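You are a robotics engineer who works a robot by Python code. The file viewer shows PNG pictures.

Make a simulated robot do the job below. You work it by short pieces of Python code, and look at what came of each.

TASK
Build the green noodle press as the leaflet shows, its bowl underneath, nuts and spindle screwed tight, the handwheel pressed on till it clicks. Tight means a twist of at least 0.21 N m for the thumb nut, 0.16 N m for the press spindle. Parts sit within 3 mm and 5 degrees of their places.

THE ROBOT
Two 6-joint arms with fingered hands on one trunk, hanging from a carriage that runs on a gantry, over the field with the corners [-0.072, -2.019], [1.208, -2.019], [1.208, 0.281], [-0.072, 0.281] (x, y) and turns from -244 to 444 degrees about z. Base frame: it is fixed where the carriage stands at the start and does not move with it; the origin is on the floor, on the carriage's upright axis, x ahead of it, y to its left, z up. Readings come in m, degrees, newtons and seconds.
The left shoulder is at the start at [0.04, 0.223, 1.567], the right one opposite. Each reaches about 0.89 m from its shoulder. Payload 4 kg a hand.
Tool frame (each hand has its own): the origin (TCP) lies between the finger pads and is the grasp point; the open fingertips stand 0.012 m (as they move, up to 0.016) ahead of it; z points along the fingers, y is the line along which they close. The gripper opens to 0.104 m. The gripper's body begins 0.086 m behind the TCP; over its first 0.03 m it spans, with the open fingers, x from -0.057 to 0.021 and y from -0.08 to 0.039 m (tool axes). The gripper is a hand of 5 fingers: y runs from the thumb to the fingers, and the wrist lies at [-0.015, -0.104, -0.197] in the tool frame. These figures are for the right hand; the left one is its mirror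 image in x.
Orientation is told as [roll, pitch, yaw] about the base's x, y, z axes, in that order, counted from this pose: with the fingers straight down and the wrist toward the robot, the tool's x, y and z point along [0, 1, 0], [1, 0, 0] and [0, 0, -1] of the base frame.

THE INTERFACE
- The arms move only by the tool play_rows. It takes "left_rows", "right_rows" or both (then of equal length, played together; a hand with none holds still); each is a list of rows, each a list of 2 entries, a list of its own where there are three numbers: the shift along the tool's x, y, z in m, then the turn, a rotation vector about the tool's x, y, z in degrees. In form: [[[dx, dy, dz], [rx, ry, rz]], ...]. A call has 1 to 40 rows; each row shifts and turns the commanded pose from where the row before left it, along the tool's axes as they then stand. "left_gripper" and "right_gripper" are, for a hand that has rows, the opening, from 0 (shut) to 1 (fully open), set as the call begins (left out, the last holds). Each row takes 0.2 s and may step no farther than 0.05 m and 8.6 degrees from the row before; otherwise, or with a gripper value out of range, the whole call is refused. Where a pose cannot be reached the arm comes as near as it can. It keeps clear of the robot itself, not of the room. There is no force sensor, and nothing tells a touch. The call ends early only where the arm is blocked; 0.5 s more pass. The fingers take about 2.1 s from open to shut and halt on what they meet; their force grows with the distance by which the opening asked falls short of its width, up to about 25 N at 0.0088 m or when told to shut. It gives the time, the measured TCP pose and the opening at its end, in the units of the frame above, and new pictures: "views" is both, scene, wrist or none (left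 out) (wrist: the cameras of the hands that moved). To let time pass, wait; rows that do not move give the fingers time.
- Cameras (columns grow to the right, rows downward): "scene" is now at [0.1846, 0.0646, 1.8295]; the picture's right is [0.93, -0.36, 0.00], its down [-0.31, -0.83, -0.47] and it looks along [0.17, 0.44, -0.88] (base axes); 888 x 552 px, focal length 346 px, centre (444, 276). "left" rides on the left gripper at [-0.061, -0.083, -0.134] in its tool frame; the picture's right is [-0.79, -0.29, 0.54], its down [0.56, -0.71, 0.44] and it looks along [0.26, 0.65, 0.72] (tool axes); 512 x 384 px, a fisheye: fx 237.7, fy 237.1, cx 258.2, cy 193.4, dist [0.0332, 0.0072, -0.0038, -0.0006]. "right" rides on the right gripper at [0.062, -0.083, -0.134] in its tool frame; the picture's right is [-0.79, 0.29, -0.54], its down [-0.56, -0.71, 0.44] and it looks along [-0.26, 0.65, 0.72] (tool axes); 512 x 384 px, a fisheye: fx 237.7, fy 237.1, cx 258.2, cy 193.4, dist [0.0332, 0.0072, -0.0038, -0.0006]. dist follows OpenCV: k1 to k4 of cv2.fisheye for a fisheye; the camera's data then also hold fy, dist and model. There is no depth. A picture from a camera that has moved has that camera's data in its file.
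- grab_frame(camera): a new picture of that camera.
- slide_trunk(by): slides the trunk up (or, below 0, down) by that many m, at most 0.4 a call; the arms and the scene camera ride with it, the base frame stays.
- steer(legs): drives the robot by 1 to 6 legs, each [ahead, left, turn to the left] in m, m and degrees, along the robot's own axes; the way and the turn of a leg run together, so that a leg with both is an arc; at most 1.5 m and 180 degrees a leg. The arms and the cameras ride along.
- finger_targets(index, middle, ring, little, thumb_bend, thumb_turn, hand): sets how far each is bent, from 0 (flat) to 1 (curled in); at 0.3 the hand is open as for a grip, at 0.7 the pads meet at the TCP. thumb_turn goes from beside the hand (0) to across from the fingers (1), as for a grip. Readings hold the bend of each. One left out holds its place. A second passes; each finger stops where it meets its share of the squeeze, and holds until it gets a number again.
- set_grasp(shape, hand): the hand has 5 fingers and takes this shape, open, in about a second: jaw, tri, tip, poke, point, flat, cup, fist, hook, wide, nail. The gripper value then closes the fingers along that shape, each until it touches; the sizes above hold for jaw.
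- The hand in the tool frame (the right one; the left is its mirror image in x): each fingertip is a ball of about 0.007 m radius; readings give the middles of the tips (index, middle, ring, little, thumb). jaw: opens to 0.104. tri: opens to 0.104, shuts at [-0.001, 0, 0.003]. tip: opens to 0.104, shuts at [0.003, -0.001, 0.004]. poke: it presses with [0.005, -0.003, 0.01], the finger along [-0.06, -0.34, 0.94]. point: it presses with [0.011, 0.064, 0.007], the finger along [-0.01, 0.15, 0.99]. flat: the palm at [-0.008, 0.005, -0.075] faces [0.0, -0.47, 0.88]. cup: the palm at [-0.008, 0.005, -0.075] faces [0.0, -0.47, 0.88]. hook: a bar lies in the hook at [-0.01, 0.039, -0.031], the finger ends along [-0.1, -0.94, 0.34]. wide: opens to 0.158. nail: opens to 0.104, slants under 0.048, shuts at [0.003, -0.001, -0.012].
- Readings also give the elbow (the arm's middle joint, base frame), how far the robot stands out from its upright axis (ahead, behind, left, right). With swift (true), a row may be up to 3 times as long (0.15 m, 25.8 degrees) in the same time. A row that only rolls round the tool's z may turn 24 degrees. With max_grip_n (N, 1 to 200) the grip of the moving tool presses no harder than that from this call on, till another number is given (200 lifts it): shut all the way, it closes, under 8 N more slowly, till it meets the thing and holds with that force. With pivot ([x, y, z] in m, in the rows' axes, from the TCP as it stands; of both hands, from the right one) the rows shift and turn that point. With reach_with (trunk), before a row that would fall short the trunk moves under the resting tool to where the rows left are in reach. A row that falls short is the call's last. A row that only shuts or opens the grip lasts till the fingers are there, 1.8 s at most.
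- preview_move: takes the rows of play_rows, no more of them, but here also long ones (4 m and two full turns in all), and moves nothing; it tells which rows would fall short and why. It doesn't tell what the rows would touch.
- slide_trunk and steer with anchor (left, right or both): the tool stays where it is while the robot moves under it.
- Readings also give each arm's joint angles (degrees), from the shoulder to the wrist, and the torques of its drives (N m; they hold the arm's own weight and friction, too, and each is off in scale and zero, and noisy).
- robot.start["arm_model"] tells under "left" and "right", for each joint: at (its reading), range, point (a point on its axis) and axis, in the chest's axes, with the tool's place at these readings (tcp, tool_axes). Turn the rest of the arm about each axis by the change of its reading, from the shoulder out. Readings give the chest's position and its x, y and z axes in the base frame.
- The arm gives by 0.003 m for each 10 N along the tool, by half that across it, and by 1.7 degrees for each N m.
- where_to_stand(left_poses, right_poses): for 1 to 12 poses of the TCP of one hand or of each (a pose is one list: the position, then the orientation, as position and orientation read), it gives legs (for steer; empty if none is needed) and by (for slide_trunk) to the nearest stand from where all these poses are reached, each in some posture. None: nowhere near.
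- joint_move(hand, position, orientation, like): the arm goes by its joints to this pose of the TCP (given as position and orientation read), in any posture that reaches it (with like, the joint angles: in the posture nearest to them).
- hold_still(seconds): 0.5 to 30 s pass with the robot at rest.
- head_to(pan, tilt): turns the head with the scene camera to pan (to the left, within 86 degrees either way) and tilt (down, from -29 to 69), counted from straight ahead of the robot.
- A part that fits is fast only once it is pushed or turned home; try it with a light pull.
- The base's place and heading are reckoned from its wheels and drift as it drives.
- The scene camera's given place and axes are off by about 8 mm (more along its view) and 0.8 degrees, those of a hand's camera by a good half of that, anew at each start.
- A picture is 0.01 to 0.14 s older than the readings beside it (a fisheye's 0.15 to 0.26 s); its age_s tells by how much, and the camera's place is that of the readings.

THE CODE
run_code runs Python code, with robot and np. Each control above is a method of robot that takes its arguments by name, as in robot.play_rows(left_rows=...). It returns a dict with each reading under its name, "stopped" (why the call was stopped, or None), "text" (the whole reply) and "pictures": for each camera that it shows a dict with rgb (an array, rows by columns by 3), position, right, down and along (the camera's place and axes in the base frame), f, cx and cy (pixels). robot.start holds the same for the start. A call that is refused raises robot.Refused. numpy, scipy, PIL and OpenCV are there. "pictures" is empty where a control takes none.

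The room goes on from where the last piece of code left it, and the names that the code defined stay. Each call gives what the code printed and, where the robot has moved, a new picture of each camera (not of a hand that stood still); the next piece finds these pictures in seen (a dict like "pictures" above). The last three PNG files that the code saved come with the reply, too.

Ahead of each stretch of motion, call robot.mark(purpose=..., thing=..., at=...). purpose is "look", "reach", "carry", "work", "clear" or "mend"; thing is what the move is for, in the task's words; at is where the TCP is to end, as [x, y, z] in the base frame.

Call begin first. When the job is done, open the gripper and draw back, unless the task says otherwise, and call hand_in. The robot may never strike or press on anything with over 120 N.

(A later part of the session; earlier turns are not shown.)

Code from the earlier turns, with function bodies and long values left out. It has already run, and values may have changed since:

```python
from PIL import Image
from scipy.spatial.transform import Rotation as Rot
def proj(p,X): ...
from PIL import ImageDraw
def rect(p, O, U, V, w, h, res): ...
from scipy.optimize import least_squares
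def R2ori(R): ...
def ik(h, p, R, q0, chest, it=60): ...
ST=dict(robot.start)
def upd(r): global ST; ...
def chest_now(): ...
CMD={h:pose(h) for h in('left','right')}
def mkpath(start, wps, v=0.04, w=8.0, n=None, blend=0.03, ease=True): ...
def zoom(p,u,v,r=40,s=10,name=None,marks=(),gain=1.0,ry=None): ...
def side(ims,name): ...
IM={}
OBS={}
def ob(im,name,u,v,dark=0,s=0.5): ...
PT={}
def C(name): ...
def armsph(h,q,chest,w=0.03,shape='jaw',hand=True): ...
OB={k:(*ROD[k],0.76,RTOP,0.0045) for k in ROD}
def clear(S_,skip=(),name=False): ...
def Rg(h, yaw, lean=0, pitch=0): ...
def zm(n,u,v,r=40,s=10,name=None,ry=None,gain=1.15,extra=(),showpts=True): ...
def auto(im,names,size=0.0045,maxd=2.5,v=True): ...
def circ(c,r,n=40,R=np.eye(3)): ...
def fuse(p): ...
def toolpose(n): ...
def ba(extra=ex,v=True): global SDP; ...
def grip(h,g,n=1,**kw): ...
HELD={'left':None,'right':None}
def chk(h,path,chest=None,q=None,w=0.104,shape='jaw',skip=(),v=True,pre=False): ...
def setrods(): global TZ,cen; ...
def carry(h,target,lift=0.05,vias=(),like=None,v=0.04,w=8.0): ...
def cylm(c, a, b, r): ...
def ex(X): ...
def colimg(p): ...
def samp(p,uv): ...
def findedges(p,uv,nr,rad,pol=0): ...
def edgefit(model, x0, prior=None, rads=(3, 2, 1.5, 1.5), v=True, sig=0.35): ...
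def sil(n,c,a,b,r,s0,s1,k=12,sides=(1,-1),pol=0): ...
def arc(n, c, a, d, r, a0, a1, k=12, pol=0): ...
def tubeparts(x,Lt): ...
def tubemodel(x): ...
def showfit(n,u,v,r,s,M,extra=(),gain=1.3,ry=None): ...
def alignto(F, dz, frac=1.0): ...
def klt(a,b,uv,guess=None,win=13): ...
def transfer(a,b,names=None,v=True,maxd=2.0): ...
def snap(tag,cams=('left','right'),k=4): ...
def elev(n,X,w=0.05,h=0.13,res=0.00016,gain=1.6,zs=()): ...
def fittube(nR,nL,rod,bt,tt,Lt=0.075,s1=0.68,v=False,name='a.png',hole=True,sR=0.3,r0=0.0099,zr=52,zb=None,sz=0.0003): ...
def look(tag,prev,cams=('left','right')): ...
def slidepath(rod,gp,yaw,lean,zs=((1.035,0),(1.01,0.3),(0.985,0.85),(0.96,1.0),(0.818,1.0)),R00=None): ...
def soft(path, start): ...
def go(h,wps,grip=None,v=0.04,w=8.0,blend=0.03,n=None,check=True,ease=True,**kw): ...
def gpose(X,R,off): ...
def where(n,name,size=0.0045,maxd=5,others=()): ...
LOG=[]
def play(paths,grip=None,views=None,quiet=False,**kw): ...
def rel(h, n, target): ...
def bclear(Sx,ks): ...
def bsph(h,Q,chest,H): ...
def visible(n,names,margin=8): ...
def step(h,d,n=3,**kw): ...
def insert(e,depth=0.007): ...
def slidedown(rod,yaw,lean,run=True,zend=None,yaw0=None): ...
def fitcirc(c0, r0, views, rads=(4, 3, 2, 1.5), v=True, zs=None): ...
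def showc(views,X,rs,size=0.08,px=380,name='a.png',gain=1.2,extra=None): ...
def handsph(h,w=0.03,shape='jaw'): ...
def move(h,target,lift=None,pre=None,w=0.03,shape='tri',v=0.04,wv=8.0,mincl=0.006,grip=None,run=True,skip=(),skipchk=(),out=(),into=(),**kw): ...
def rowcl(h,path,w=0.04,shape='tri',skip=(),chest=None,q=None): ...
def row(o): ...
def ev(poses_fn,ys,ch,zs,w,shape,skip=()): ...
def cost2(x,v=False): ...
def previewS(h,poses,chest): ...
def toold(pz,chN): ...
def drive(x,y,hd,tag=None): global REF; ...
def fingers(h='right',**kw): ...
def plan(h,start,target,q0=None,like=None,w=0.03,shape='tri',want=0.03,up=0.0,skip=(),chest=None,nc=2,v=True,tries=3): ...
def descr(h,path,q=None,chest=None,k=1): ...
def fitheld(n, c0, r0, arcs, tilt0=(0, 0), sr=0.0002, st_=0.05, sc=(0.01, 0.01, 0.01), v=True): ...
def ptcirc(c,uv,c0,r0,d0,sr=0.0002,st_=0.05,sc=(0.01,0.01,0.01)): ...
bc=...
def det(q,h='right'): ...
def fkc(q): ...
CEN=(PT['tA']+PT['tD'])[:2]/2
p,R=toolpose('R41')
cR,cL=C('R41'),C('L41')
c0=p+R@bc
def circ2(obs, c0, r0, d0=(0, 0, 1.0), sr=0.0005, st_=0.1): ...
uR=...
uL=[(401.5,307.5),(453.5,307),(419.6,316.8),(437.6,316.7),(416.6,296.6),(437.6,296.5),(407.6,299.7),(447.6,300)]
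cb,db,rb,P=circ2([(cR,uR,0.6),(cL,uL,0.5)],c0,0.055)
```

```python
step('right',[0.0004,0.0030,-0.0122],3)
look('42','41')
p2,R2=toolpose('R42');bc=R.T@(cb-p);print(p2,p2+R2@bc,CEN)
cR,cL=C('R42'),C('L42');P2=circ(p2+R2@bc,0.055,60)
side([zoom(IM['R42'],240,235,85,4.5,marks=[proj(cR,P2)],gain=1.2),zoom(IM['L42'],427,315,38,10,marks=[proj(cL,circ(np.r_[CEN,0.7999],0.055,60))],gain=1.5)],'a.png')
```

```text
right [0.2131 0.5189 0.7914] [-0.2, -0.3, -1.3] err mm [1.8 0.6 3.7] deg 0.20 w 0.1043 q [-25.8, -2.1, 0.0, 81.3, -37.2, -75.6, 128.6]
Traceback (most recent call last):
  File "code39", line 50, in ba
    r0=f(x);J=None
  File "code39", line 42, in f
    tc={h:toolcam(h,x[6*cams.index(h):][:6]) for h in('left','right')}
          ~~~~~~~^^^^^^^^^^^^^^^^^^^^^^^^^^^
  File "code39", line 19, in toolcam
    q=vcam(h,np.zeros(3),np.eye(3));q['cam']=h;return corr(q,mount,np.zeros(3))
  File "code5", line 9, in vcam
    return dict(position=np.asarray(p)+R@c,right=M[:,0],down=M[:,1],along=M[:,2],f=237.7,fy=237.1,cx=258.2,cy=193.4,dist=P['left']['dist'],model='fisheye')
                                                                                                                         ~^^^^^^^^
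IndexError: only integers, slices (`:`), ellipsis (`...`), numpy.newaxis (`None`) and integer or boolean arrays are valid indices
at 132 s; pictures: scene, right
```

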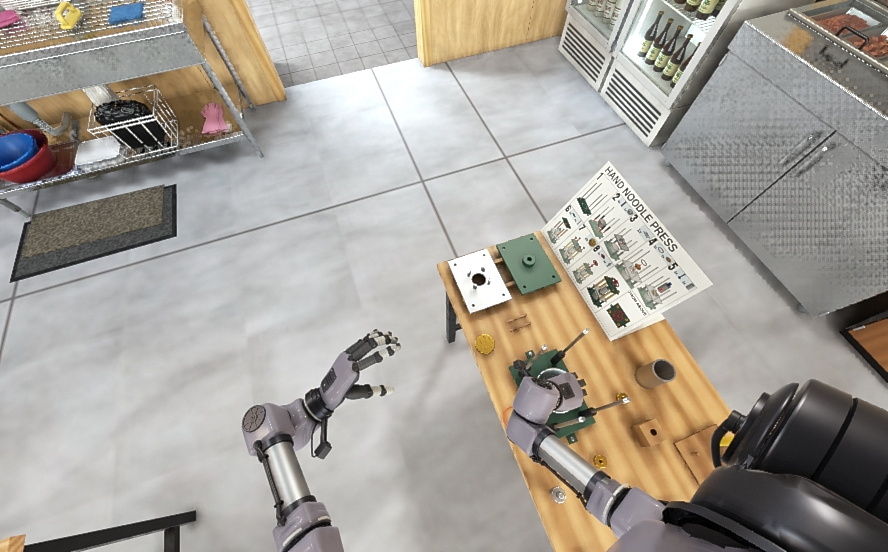

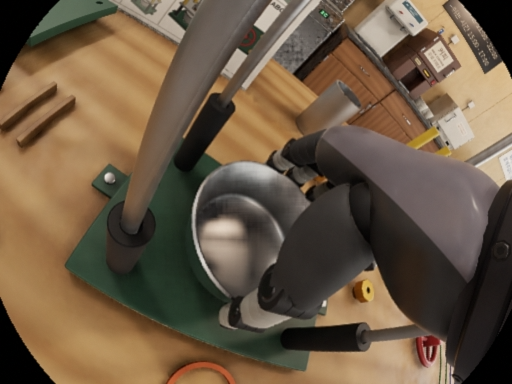

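```python
P=robot.start['pictures']
import types
used=set()
def names_of(co):
    s=set(co.co_names)
    for c in co.co_consts:
        if isinstance(c,types.CodeType): s|=names_of(c)
    return s
import dis
for k,f in list(globals().items()):
    if isinstance(f,types.FunctionType) and f.__globals__ is globals():
        def gl(co):
            s={i.argval for i in dis.get_instructions(co) if i.opname=='LOAD_GLOBAL'}
            for c in co.co_consts:
                if isinstance(c,types.CodeType): s|=gl(c)
            return s
        used|={n for n in gl(f.__code__) if n in globals() and not isinstance(globals()[n],(types.FunctionType,types.ModuleType))}
print(sorted(used))
ba(ex,v=False);print([k for k in OBS if k[0] in('R42','L42')])
p2,R2=toolpose('R42');bc=R.T@(cb-p);print(p2,p2+R2@bc,CEN)
cR,cL=C('R42'),C('L42');P2=circ(p2+R2@bc,0.055,60)
side([zoom(IM['R42'],240,235,85,4.5,marks=[proj(cR,P2)],gain=1.2),zoom(IM['L42'],427,315,38,10,marks=[proj(cL,circ(np.r_[CEN,0.7999],0.055,60))],gain=1.5)],'a.png')
```

```text
['CAM', 'CMD', 'CubicSpline', 'DRIFT', 'F', 'G', 'H0', 'HELD', 'IM', 'JI', 'LN', 'LO', 'LOG', 'LU', 'LV', 'MD', 'MOUNT', 'OB', 'OBS', 'P', 'PN', 'PNS', 'PNSS', 'PT', 'PchipInterpolator', 'R0', 'REF', 'ROD', 'RS', 'RTOP', 'Rot', 'SD', 'SDP', 'SEEDS', 'ST', 'Slerp', 'T', 'TOBS', 'TZ', 'cL', 'cR', 'cen', 'chH', 'chest', 'dR', 'dp', 'robot']
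[('L42', 'mA'), ('L42', 'blk'), ('L42', 'sL'), ('L42', 'sR'), ('L42', 'bC'), ('L42', 'bA'), ('R42', 'bC'), ('R42', 'bA'), ('R42', 'sL')]
[0.2139 0.5194 0.7915] [0.2189 0.5167 0.8037] [0.218  0.5163]
at 132 s; pictures: a.png
```

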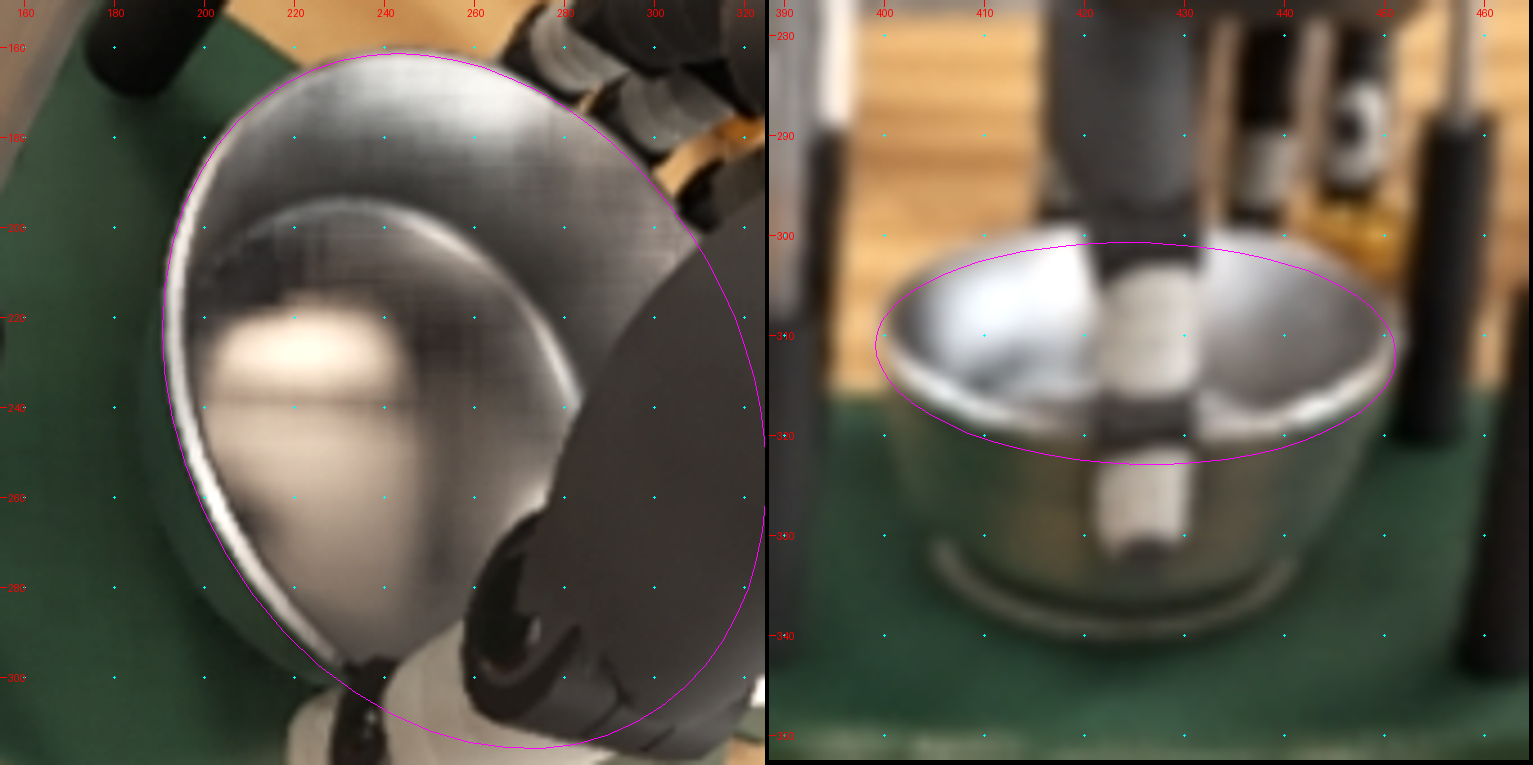

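```python
for l in LOG[-4:]: print(l['tq'],l['pose'][0],l['path'][-1][0])
print(ST['right_joint torques'])
side([elev('L41',np.r_[CEN,0.78],w=0.14,h=0.09,res=0.0002,gain=2.2),elev('L42',np.r_[CEN,0.78],w=0.14,h=0.09,res=0.0002,gain=2.2)],'a.png')
side([zoom(IM['R40'],180,275,35,10,gain=1.5),zoom(IM['R41'],195,265,35,10,gain=2.2)],'b.png')
```

```text
[-0.06 13.35 -0.13  2.88  0.2   0.21  0.41] [0.3855 0.6708 0.7987] [0.3826 0.6713 0.7973]
[-2.28  0.29 -0.54  7.31 -1.56 -0.24  0.21] [0.217  0.5198 1.0675] [0.2139 0.5187 1.0691]
[-1.04 -0.12  0.04  6.35 -1.38 -0.43  0.33] [0.2121 0.5175 0.9343] [0.2109 0.5153 0.9349]
[ 0.17 -0.34 -0.31  3.81 -0.54  0.29  0.31] [0.2131 0.5189 0.7914] [0.2113 0.5183 0.7877]
[0.17, -0.34, -0.31, 3.81, -0.54, 0.29, 0.31]
at 132 s; pictures: a.png, b.png
```

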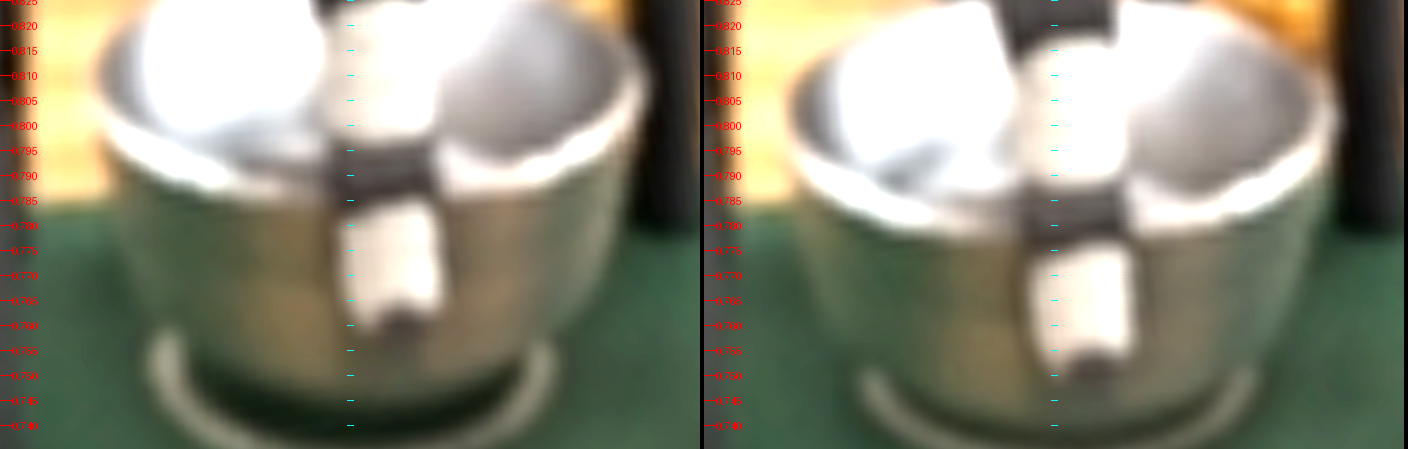

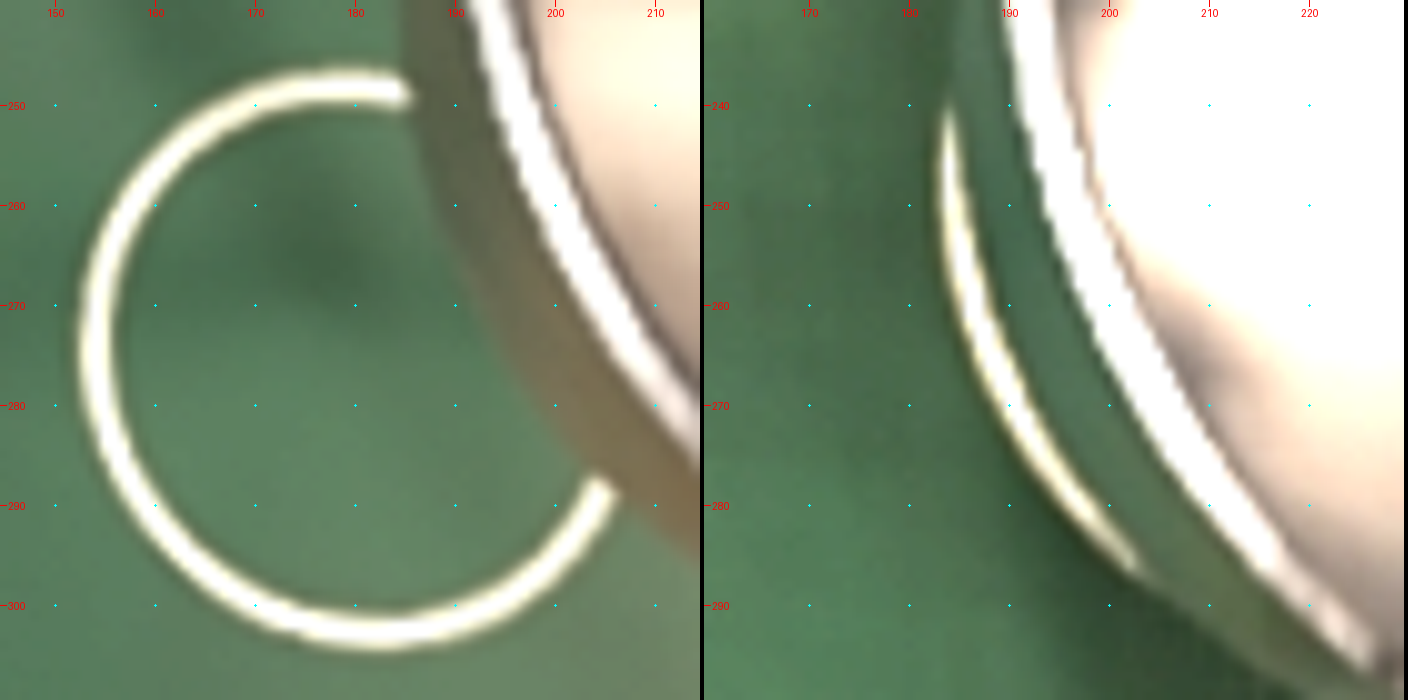

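```python
MP=np.mean([PT['m'+k] for k in 'ABCD'],0);print(MP)
o=[]
for n in IM:
    try:
        c=C(n);uv=proj(c,MP);d=np.linalg.norm(MP-c['position'])
        if 20<uv[0]<c['rgb'].shape[1]-20 and 20<uv[1]<c['rgb'].shape[0]-20 and (MP-c['position'])@c['along']>0: o.append((round(d/c['f']*1e3,2),n,uv.round()))
    except Exception as e: pass
o.sort(key=lambda a:a[0]);print(o[:14])
```

```text
[0.168  0.8963 0.7681]
[(np.float64(1.63), 'R38', array([186.,  32.])), (np.float64(1.65), 'R26', array([ 69., 160.])), (np.float64(1.71), 'R35', array([175.,  54.])), (np.float64(1.8), 'R34', array([151.,  21.])), (np.float64(1.88), 'R19', array([241.,  95.])), (np.float64(2.05), 'R33', array([129.,  60.])), (np.float64(2.16), 'R25', array([ 48., 172.])), (np.float64(2.2), 'R24', array([ 49., 175.])), (np.float64(2.23), 'R23', array([ 49., 176.])), (np.float64(2.34), 'R32', array([136.,  83.])), (np.float64(2.35), 'R13', array([ 98., 107.])), (np.float64(2.45), 'R18', array([185., 148.])), (np.float64(2.48), 'R17', array([184., 150.])), (np.float64(2.51), 'R16', array([184., 151.]))]
at 132 s; pictures: none, as the robot has not moved
```

```python
def topv(n,X,w=0.2,h=0.24,res=0.0005,gain=1.0,grid=0.02):
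    # view from above: +x right, +y up
    c=C(n);c['rgb']=IM[n]['rgb'];O=np.asarray(X)+[-w/2,h/2,0]
    im=Image.fromarray(np.clip(rect(c,O,[1,0,0],[0,-1,0],w,h,res)*float(gain),0,255).astype(np.uint8));dr=ImageDraw.Draw(im)
    xs=np.arange(np.ceil(O[0]/grid)*grid,O[0]+w,grid);ys=np.arange(np.floor(O[1]/grid)*grid,O[1]-h,-grid)
    for x in xs:
        dr.text(((x-O[0])/res-10,0),'%.0f'%(x*1e3),fill=(255,0,0))
        for y in ys: dr.point([((x-O[0])/res,(O[1]-y)/res),((x-O[0])/res+1,(O[1]-y)/res),((x-O[0])/res,(O[1]-y)/res+1)],fill=(0,255,255))
    for y in ys: dr.text((0,(O[1]-y)/res-5),'%.0f'%(y*1e3),fill=(255,0,0))
    dr.text((w/res-30,h/res-12),n,fill=(255,255,0));return im
side([topv(n,MP) for n in('R26','R35','R19','R33')],'a.png')
side([zoom(IM['R26'],69,165,65,6),zoom(IM['R19'],241,95,65,6)],'b.png')
side([zoom(IM['L42'],255,322,50,8,gain=1.3),zoom(IM['L39'],250,360,50,8,gain=1.3,ry=24)],'c.png')
```

```text
at 132 s; pictures: a.png, b.png, c.png
```

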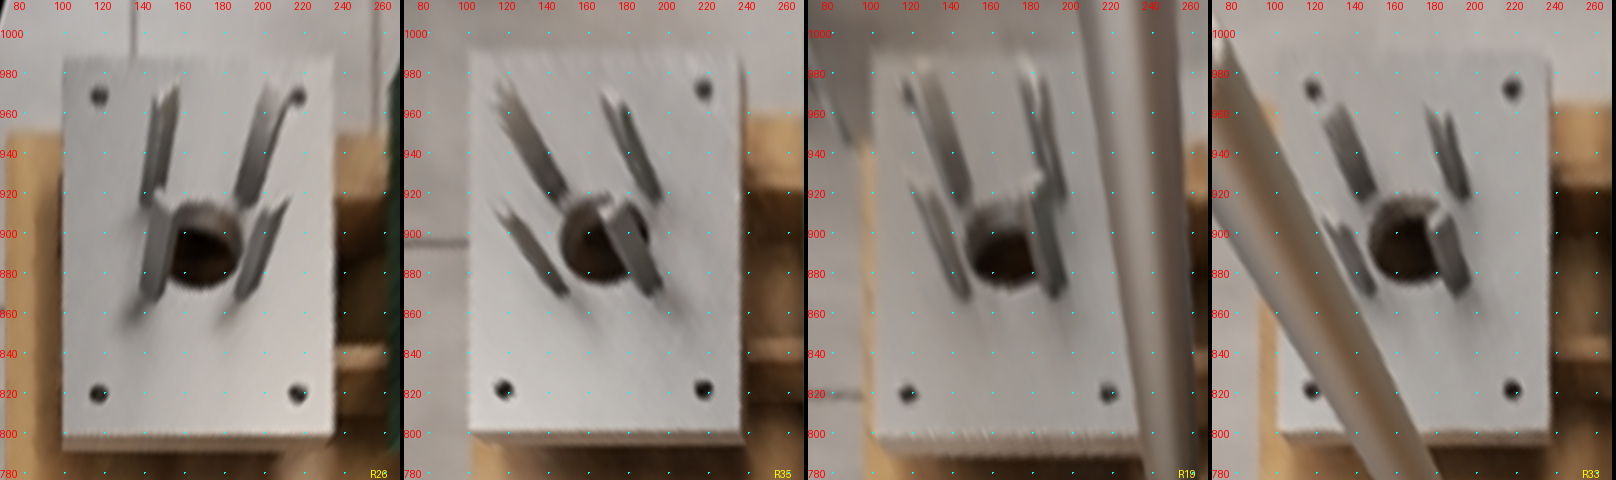

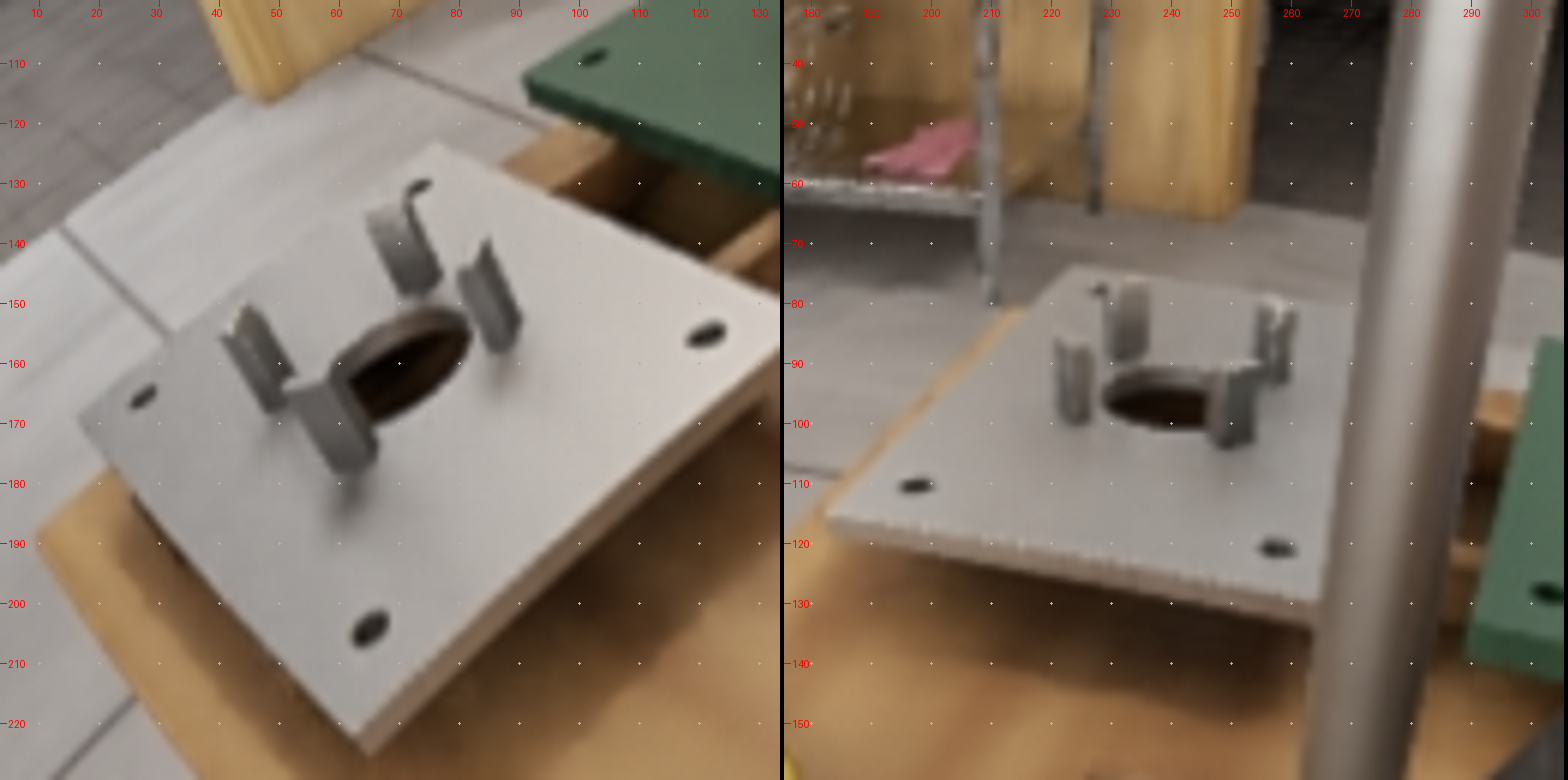

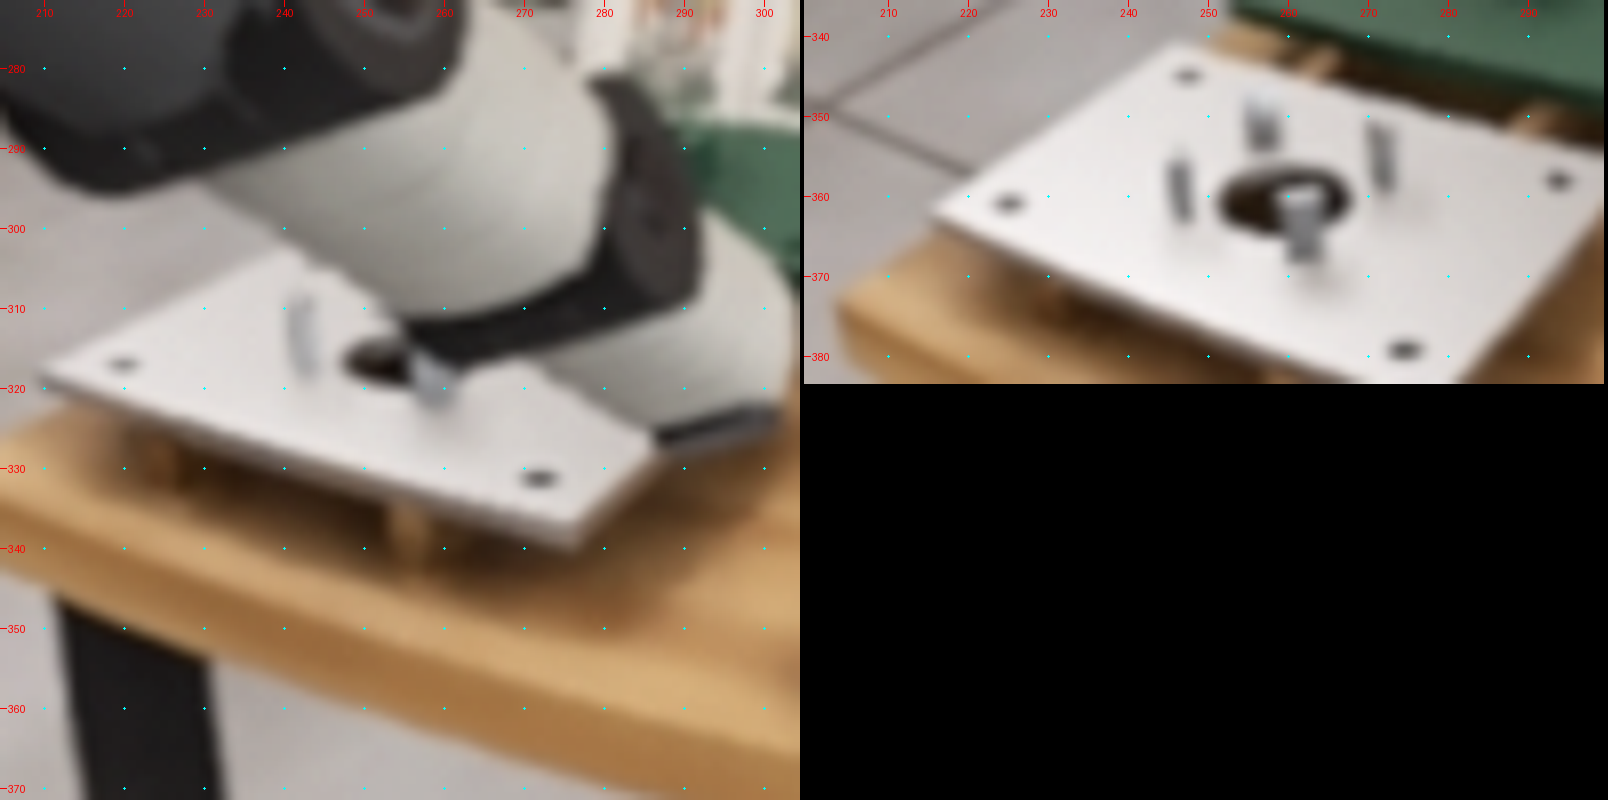

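```python
HELD['right']=None
OB['bowl']=(CEN[0],CEN[1],0.75,0.804,0.056) if len(OB['A'])==5 else None
print(OB['A'],OB['bowl'])
p,R=CMD['right']
for zt,yy in((0.97,0.86),(0.99,0.88),(0.99,0.90)):
    tg=(np.array([0.168,yy,zt]),Rg('right',0))
    wps=[(p+[0.001,0.001,0.255],R),(np.array([0.195,0.66,1.055]),Rg('right',-1)),tg]
    path=soft(mkpath(CMD['right'],wps,0.04,8,blend=0.02),CMD['right'])
    c=chk('right',path,w=0.122,shape='tri',pre=True,skip=('bowl',))
rowcl('right',path,w=0.122,skip=('bowl',));descr('right',path)
for z in(1.30,1.33,1.36,1.39):
    ch=np.array(chest_now());ch[2]=z
    q,e=ik('right',np.array([0.168,0.901,0.757]),Rg('right',0),c['Q'][-1],ch)[:2];print(z,np.round(q),e)
```

```text
(np.float64(0.1679392485340142), np.float64(0.44098087156422977), 0.75, np.float64(1.0185147547233997), 0.0045) (np.float64(0.21803014779253874), np.float64(0.5163068317349999), 0.75, 0.804, 0.056)
chk right n 18 err 0.0359 margin 0 step 11 clear 0.015 A row 0 end [ 23.   8.   0.  64. -28. -98. 107.]  | right hand would fall short: row 9, 10, 11 (row 9: joint 5 at its end (1 is at the shoulder); short by 0.029 m and 0.0 degrees; another posture of the arm reaches the last pose; with reach_with the robot looks for a place from which the rows are in reach)
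chk right n 19 err 0.0393 margin 0 step 10 clear 0.015 A row 0 end [ 27.   8.   0.  61. -28. -99. 105.]  | right hand would fall short: row 9, 10, 11 (row 9: joint 5 at its end (1 is at the shoulder); short by 0.011 m and 1.0 degrees; another posture of the arm reaches the last pose; with reach_with the robot looks for a place from which the rows are in reach)
chk right n 19 err 0.0384 margin 0 step 11 clear 0.015 A row 0 end [ 31.   9.   0.  54. -28. -96. 106.]  | right hand would fall short: row 9, 10, 11 (row 9: joint 5 at its end (1 is at the shoulder); short by 0.021 m and 1.0 degrees; another posture of the arm reaches the last pose; with reach_with the robot looks for a place from which the rows are in reach)
14:A 14:A 15:A 16:A 24:B 35:B 53:B 30:D 18:D 47:D 74:C 74:A 75:A 85:A 99:C 111:C 128:C 136:C 139:C
[0.211 0.518 0.803] [-0. -0. -1.] [-27.  -3.  85. -37. -77. 127.]
[0.212 0.519 0.835] [-0. -0. -1.] [-29.  -3.  92. -37. -82. 124.]
[0.212 0.519 0.874] [-0. -0. -1.] [-32.  -3. 102. -37. -87. 120.]
[0.212 0.519 0.913] [-0. -0. -1.] [-33.  -4. 110. -37. -92. 116.]
[0.212 0.519 0.952] [-0. -0. -1.] [-34.  -4. 118. -38. -97. 111.]
[0.212 0.519 0.991] [-0. -0. -1.] [ -35.   -5.  125.  -39. -102.  107.]
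[0.212 0.52  1.03 ] [-0. -0. -1.] [ -34.   -5.  131.  -41. -108.  101.]
[0.208 0.552 1.046] [-0. -0. -1.] [ -27.   -2.  131.  -40. -114.   99.]
[0.204 0.591 1.049] [-0. -0. -1.] [ -20.    1.  127.  -37. -115.   98.]
[0.199 0.629 1.052] [-0. -0. -1.] [ -13.    4.  122.  -35. -115.   98.]
[0.194 0.668 1.052] [-0. -0. -1.] [  -7.    6.  117.  -33. -115.   98.]
[0.19  0.705 1.043] [ 0.  0. -1.] [  -1.    7.  109.  -31. -115.   99.]
[0.186 0.743 1.033] [ 0.  0. -1.] [   4.    8.  101.  -30. -115.  100.]
[0.181 0.78  1.022] [ 0.  0. -0.] [   9.    8.   92.  -29. -113.  101.]
[0.177 0.818 1.012] [ 0.  0. -0.] [  15.    9.   82.  -28. -109.  102.]
[0.173 0.855 1.002] [ 0.  0. -0.] [  22.    9.   71.  -28. -104.  104.]
[0.17  0.885 0.994] [ 0.  0. -0.] [ 28.   9.  61. -28. -99. 105.]
[0.168 0.897 0.991] [ 0.  0. -0.] [ 30.   9.  56. -28. -97. 106.]
[0.168 0.9   0.99 ] [0. 0. 0.] [ 31.   9.  54. -28. -96. 106.]
1.3 [ 33.   8.   0.  41. -29. -87. 112.] 4.65551577559136e-06
1.33 [ 37.   8.   0.  29. -30. -79. 116.] 8.819582848356186e-05
1.36 [ 48.   7.   0.   2. -34. -64. 126.] 0.0038197950007967493
1.39 [ 36.   7.   0.  20. -31. -70. 121.] 0.021365246565226797
at 132 s; pictures: scene
```

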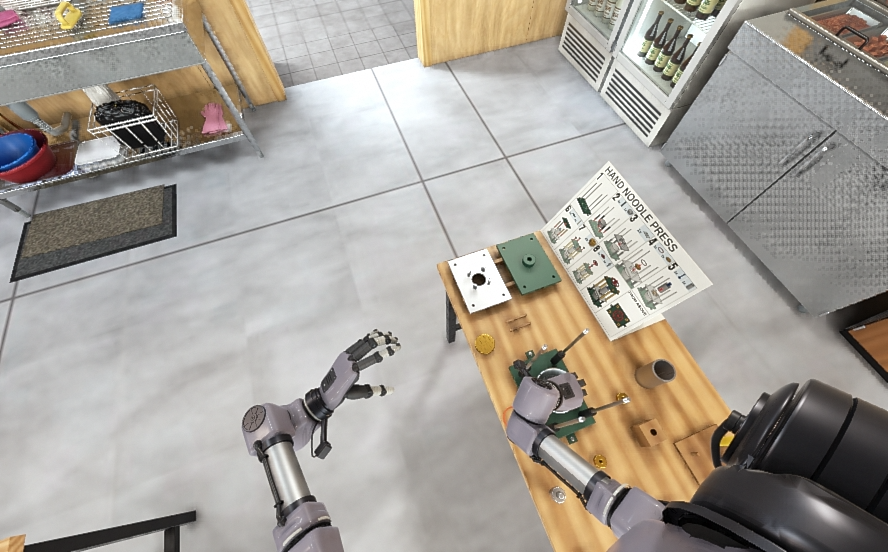

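```python
p,R=CMD['right']
tg=(np.array([0.168,0.895,0.985]),Rg('right',0))
for a in(12,18):
    Rt=Rot.from_rotvec(np.radians([a,0,0])).as_matrix()
    wps=[(p+[0.001,0.001,0.25],R),(np.array([0.205,0.60,1.055]),Rt@Rg('right',-1)),(np.array([0.19,0.72,1.04]),Rt@Rg('right',-1)),tg]
    path=soft(mkpath(CMD['right'],wps,0.04,8,blend=0.015),CMD['right'])
    c=chk('right',path,w=0.122,shape='tri',pre=True,skip=('bowl',));rowcl('right',path,w=0.122,skip=('bowl',))
    if a==12: pathA=path;descr('right',path)
```

```text
chk right n 19 err 0.0001 margin 7 step 12 clear 0.015 A row 0 end [ 30.   9.   0.  55. -28. -96. 106.]  | every row is in reach
14:A 14:A 15:A 16:A 24:B 34:B 51:B 30:D 22:D 27:D 53:C 67:C 72:A 76:A 92:A 104:C 122:C 132:C 135:C
[0.211 0.518 0.803] [-0. -0. -1.] [-27.  -3.  85. -37. -77. 127.]
[0.212 0.519 0.834] [-0. -0. -1.] [-29.  -3.  92. -37. -82. 124.]
[0.212 0.519 0.873] [-0. -0. -1.] [-32.  -3. 101. -37. -87. 120.]
[0.212 0.519 0.912] [-0. -0. -1.] [-33.  -4. 110. -37. -92. 116.]
[0.212 0.519 0.95 ] [-0. -0. -1.] [-34.  -4. 117. -38. -97. 111.]
[0.212 0.519 0.989] [-0. -0. -1.] [ -35.   -5.  124.  -39. -102.  107.]
[0.212 0.52  1.028] [-0. -0. -1.] [ -34.   -5.  131.  -41. -108.  102.]
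[0.209 0.551 1.045] [ 5. -0. -1.] [ -30.   -4.  132.  -42. -108.  102.]
[0.206 0.589 1.053] [10.  0. -1.] [ -27.   -2.  131.  -41. -106.  104.]
[0.202 0.627 1.052] [12.  0. -1.] [ -21.    1.  126.  -40. -107.  106.]
[0.197 0.666 1.047] [12.  0. -1.] [ -14.    3.  121.  -37. -108.  106.]
[0.192 0.704 1.042] [12.  0. -1.] [  -8.    5.  114.  -35. -108.  107.]
[0.187 0.741 1.033] [11.  0. -1.] [  -2.    6.  107.  -33. -108.  107.]
[0.183 0.778 1.022] [ 8.  0. -1.] [   5.    8.   97.  -31. -107.  106.]
[0.178 0.814 1.01 ] [ 6.  0. -0.] [  12.    8.   86.  -29. -105.  106.]
[0.174 0.851 0.999] [ 3.  0. -0.] [  19.    9.   74.  -28. -102.  106.]
[0.17 0.88 0.99] [ 1.  0. -0.] [ 26.   9.  62. -28. -99. 106.]
[0.168 0.892 0.986] [ 0.  0. -0.] [ 29.   9.  57. -28. -97. 106.]
[0.168 0.895 0.985] [-0.  0. -0.] [ 30.   9.  55. -28. -96. 106.]
chk right n 19 err 0.0001 margin 7 step 13 clear 0.015 A row 0 end [ 30.   9.   0.  55. -28. -96. 106.]  | every row is in reach
14:A 14:A 15:A 16:A 24:B 35:B 53:B 30:D 22:D 25:D 48:C 61:C 73:A 74:A 87:A 101:C 121:C 131:C 135:C
at 132 s; pictures: scene
```

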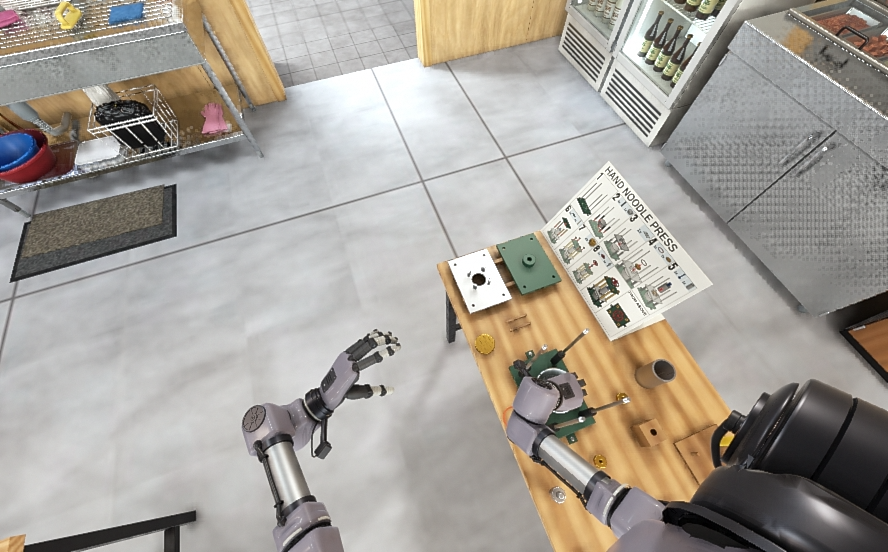

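```python
robot.mark(purpose='clear',thing='bowl',at=[0.212,0.519,1.04])
fingers('right',index=0.2,middle=0.2,ring=0.2,thumb_bend=0.2)
look('43','42');p,R=toolpose('R43');print(p)
cR,cL=C('R43'),C('L43');P2=circ(np.r_[CEN,0.8037],0.055,60)
side([zoom(IM['R43'],250,240,110,3.5,marks=[proj(cR,P2)],gain=1.2),zoom(IM['L43'],427,315,38,10,marks=[proj(cL,P2)],gain=1.5)],'a.png')
```

```text
w 0.1249 tips [[0.0115, 0.0724, -0.0039], [-0.0102, 0.0763, 0.0008], [-0.0324, 0.0731, -0.0048], [-0.0417, -0.0098, -0.0626], [-0.0057, -0.0672, -0.0021]] bend [0.21, 0.2, 0.2, 0.96, 0.26, 1.0]
[0.2133 0.52   0.7877]
at 133 s; pictures: scene, right, a.png
```

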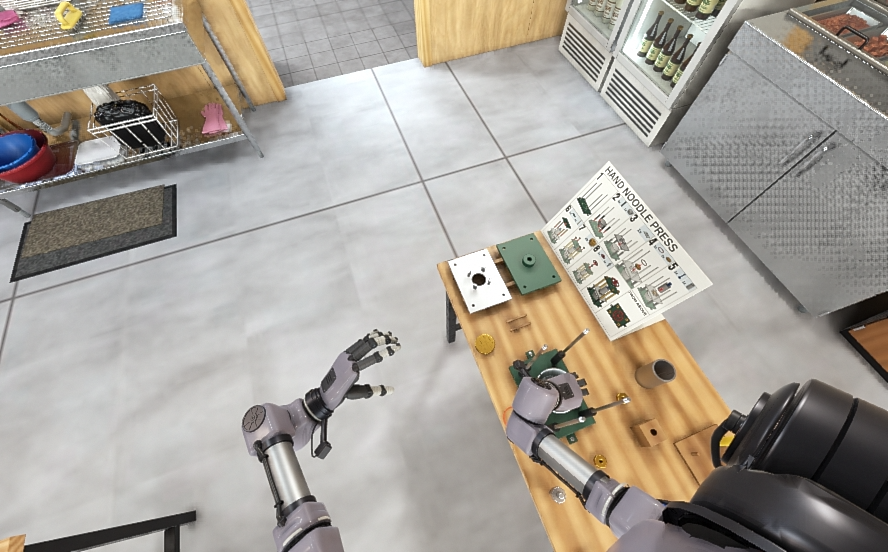

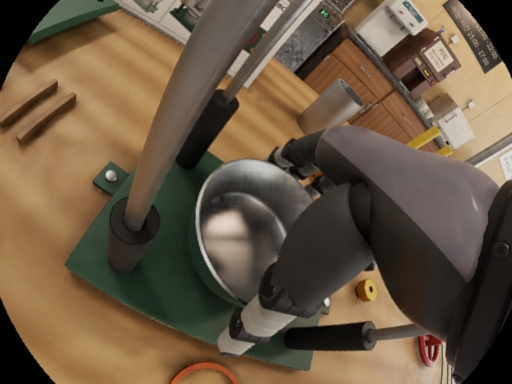

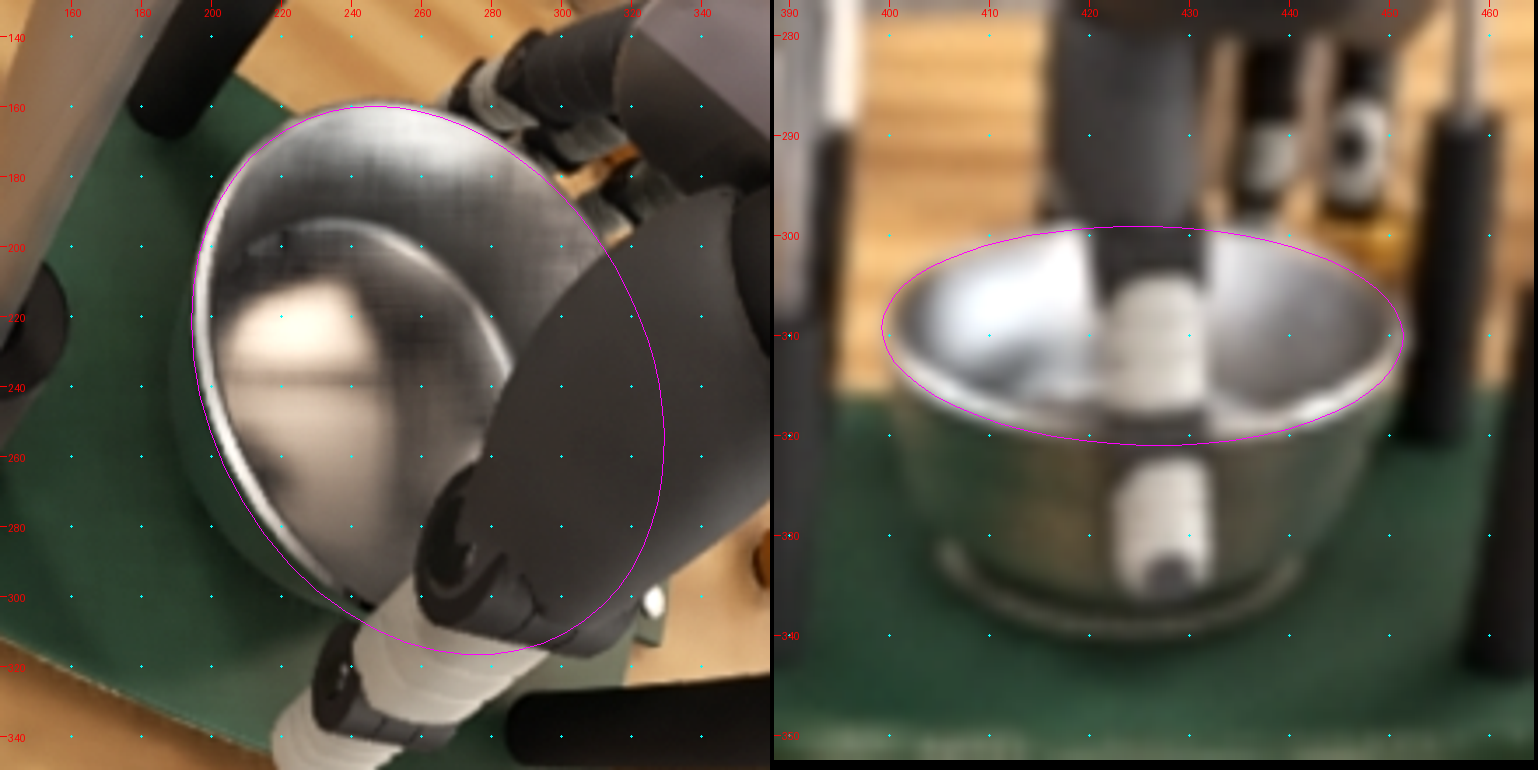

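```python
p,R=CMD['right'];Rt=Rot.from_rotvec(np.radians([12,0,0])).as_matrix()
tg=(np.array([0.168,0.897,0.985]),Rg('right',0))
wps=[(p+[0.0012,0.001,0.03],R),(p+[0.001,0.001,0.256],R),(np.array([0.205,0.60,1.058]),Rt@Rg('right',-1)),(np.array([0.19,0.72,1.04]),Rt@Rg('right',-1)),tg]
path=soft(mkpath(CMD['right'],wps,0.04,8,blend=0.015),CMD['right'])
c=chk('right',path,w=0.125,shape='tri',pre=True,skip=('bowl',));assert c['ok'] and c['cl']>0.01
k=[i for i,(a,b) in enumerate(path) if a[2]>1.02][0]
robot.mark(purpose='reach',thing='middle plate',at=[0.168,0.901,0.757])
play({'right':path})
r=upd(robot.set_grasp(shape='wide',hand='right'));print(ST['right_fingertips'],ST['right_bend'],ST['right_grip_width'])
snap('44');transfer('L43','L44');auto('R44',['mA','mB','mC','mD','gA','gB','gC','gD','boss'],maxd=4);ba(ex,v=False)
side([Image.fromarray(IM['R44']['rgb']).resize((896,672)),Image.fromarray(IM['L44']['rgb']).crop((192,128,512,384)).resize((840,672))],'a.png')
```

```text
chk right n 19 err 0.0001 margin 6 step 13 clear 0.015 A row 0 end [ 30.   9.   0.  55. -28. -96. 106.]  | every row is in reach
right [0.1732 0.897  0.9877] [0.1, 0.1, -0.2] err mm [5.2 0.  2.7] deg 0.25 w 0.1259 q [30.0, 9.2, 0.0, 55.4, -27.3, -96.4, 106.1]
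[[0.0137, 0.0851, -0.0177], [-0.0098, 0.0856, -0.0161], [-0.0335, 0.0845, -0.0161], [-0.0574, 0.0703, -0.0314], [0.0007, -0.0842, -0.0147]] [0.11, 0.14, 0.12, 0.07, 0.0, 0.96] 0.1551
L44 mA(0.1,-0.3) blk(-0.0,-0.3) sL(0.2,-0.3) sR(-0.1,-0.3) bC(0.4,-0.4) bA(-0.3,0.1)
R44 mA(0.3,0.2) mB(0.5,-0.1) mC(0.5,0.1) mD(0.4,-0.1) gA(0.2,-0.3) gB(0.1,-0.2) gC(0.6,-0.3) gD(0.2,-0.0) boss(-0.0,-0.3)
at 139 s; pictures: scene, right, a.png
```

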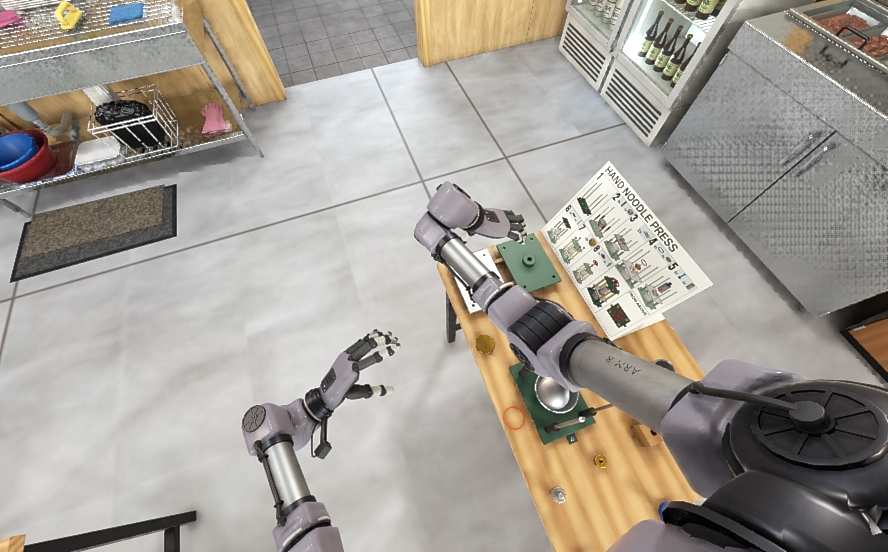

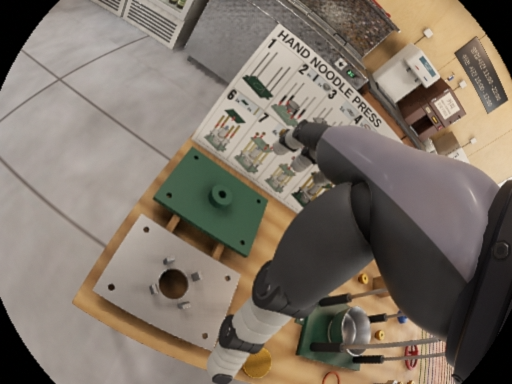

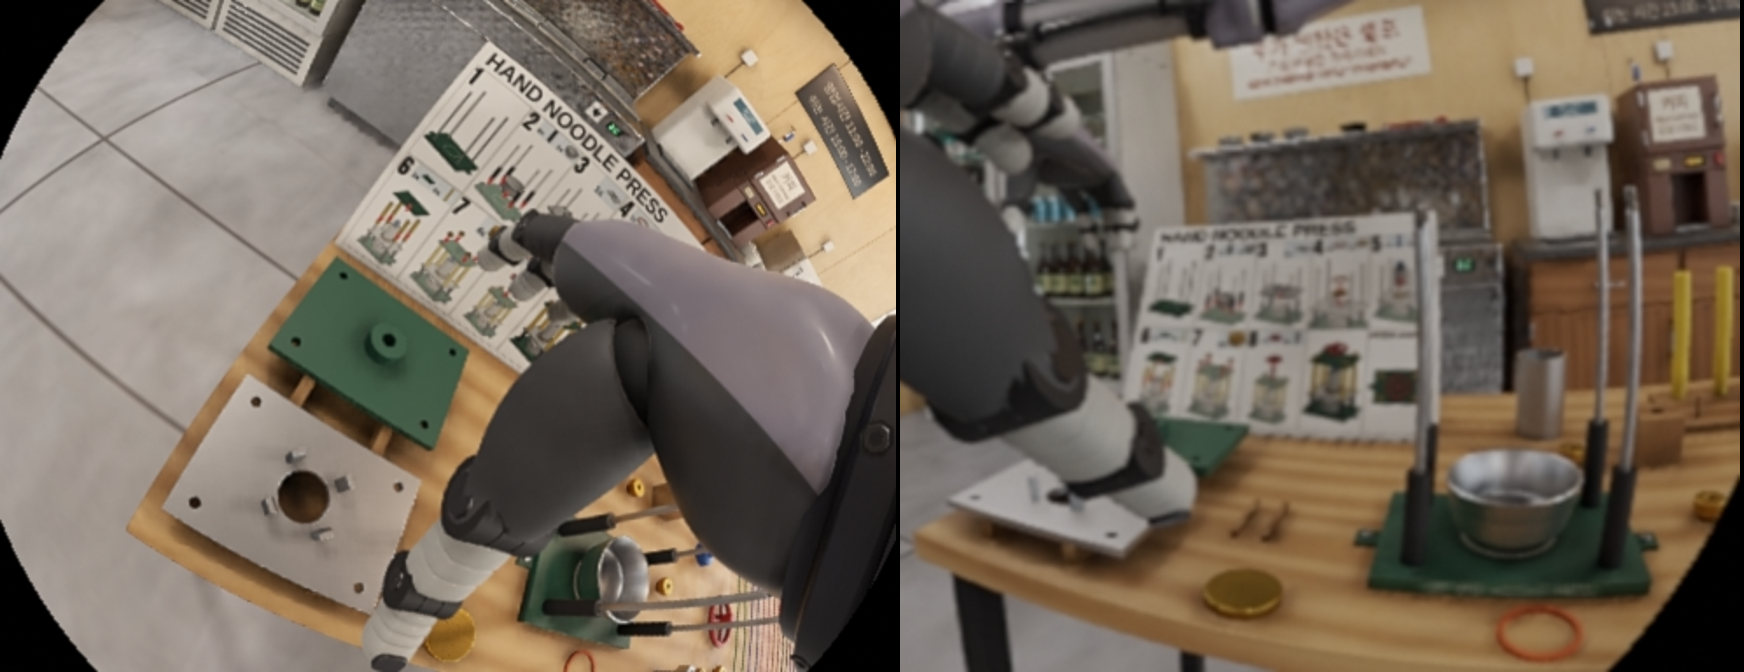

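```python
MP=np.mean([PT['m'+k] for k in 'ABCD'],0);yawM=np.degrees(np.arctan2(*((PT['mB']+PT['mD']-PT['mA']-PT['mC'])[[1,0]])));yawM2=np.degrees(np.arctan2(*((PT['mC']+PT['mD']-PT['mA']-PT['mB'])[[1,0]])))-90
print(MP,yawM,yawM2,toolpose('R44')[0])
q0=np.array(ST['right_joint angles'])
for z in(1.30,1.32,1.335,1.35):
    ch=np.array(chest_now());ch[2]=z
    q,e=ik('right',np.array([0.168,0.901,0.755]),Rg('right',0),q0,ch)[:2];print(z,np.round(q),round(e,4),clear(armsph('right',q,ch,0.14,'jaw'),('table',),name=True),clear(armsph('left',np.array(ST['left_joint angles']),ch,0.1,'jaw'),name=True))
snap('44',cams=('scene',))
side([zoom(IM['S44'],495,222,45,8,gain=1.0),topv('R44',MP+[0.05,0,0],w=0.32,h=0.26,res=0.00036)],'a.png')
```

```text
[0.168  0.896  0.7684] -0.051704300622349306 -0.05775310224646546 [0.1715 0.8979 0.9872]
1.3 [ 33.   8.   0.  40. -29. -86. 112.] 0.0 (np.float64(0.02437957087202733), 'C') (np.float64(0.037086573789644646), 'table')
1.32 [ 35.   8.   0.  33. -29. -81. 115.] 0.0 (np.float64(0.038146991474553665), 'C') (np.float64(0.057086573789644664), 'table')
1.335 [ 38.   8.   0.  25. -30. -77. 117.] 0.0 (np.float64(0.05551015232089386), 'C') (np.float64(0.07208657378964456), 'table')
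1.35 [ 44.   7.   0.  10. -32. -69. 122.] 0.0001 (np.float64(0.08707422382022885), 'C') (np.float64(0.08708657378964468), 'table')
at 139 s; pictures: a.png
```

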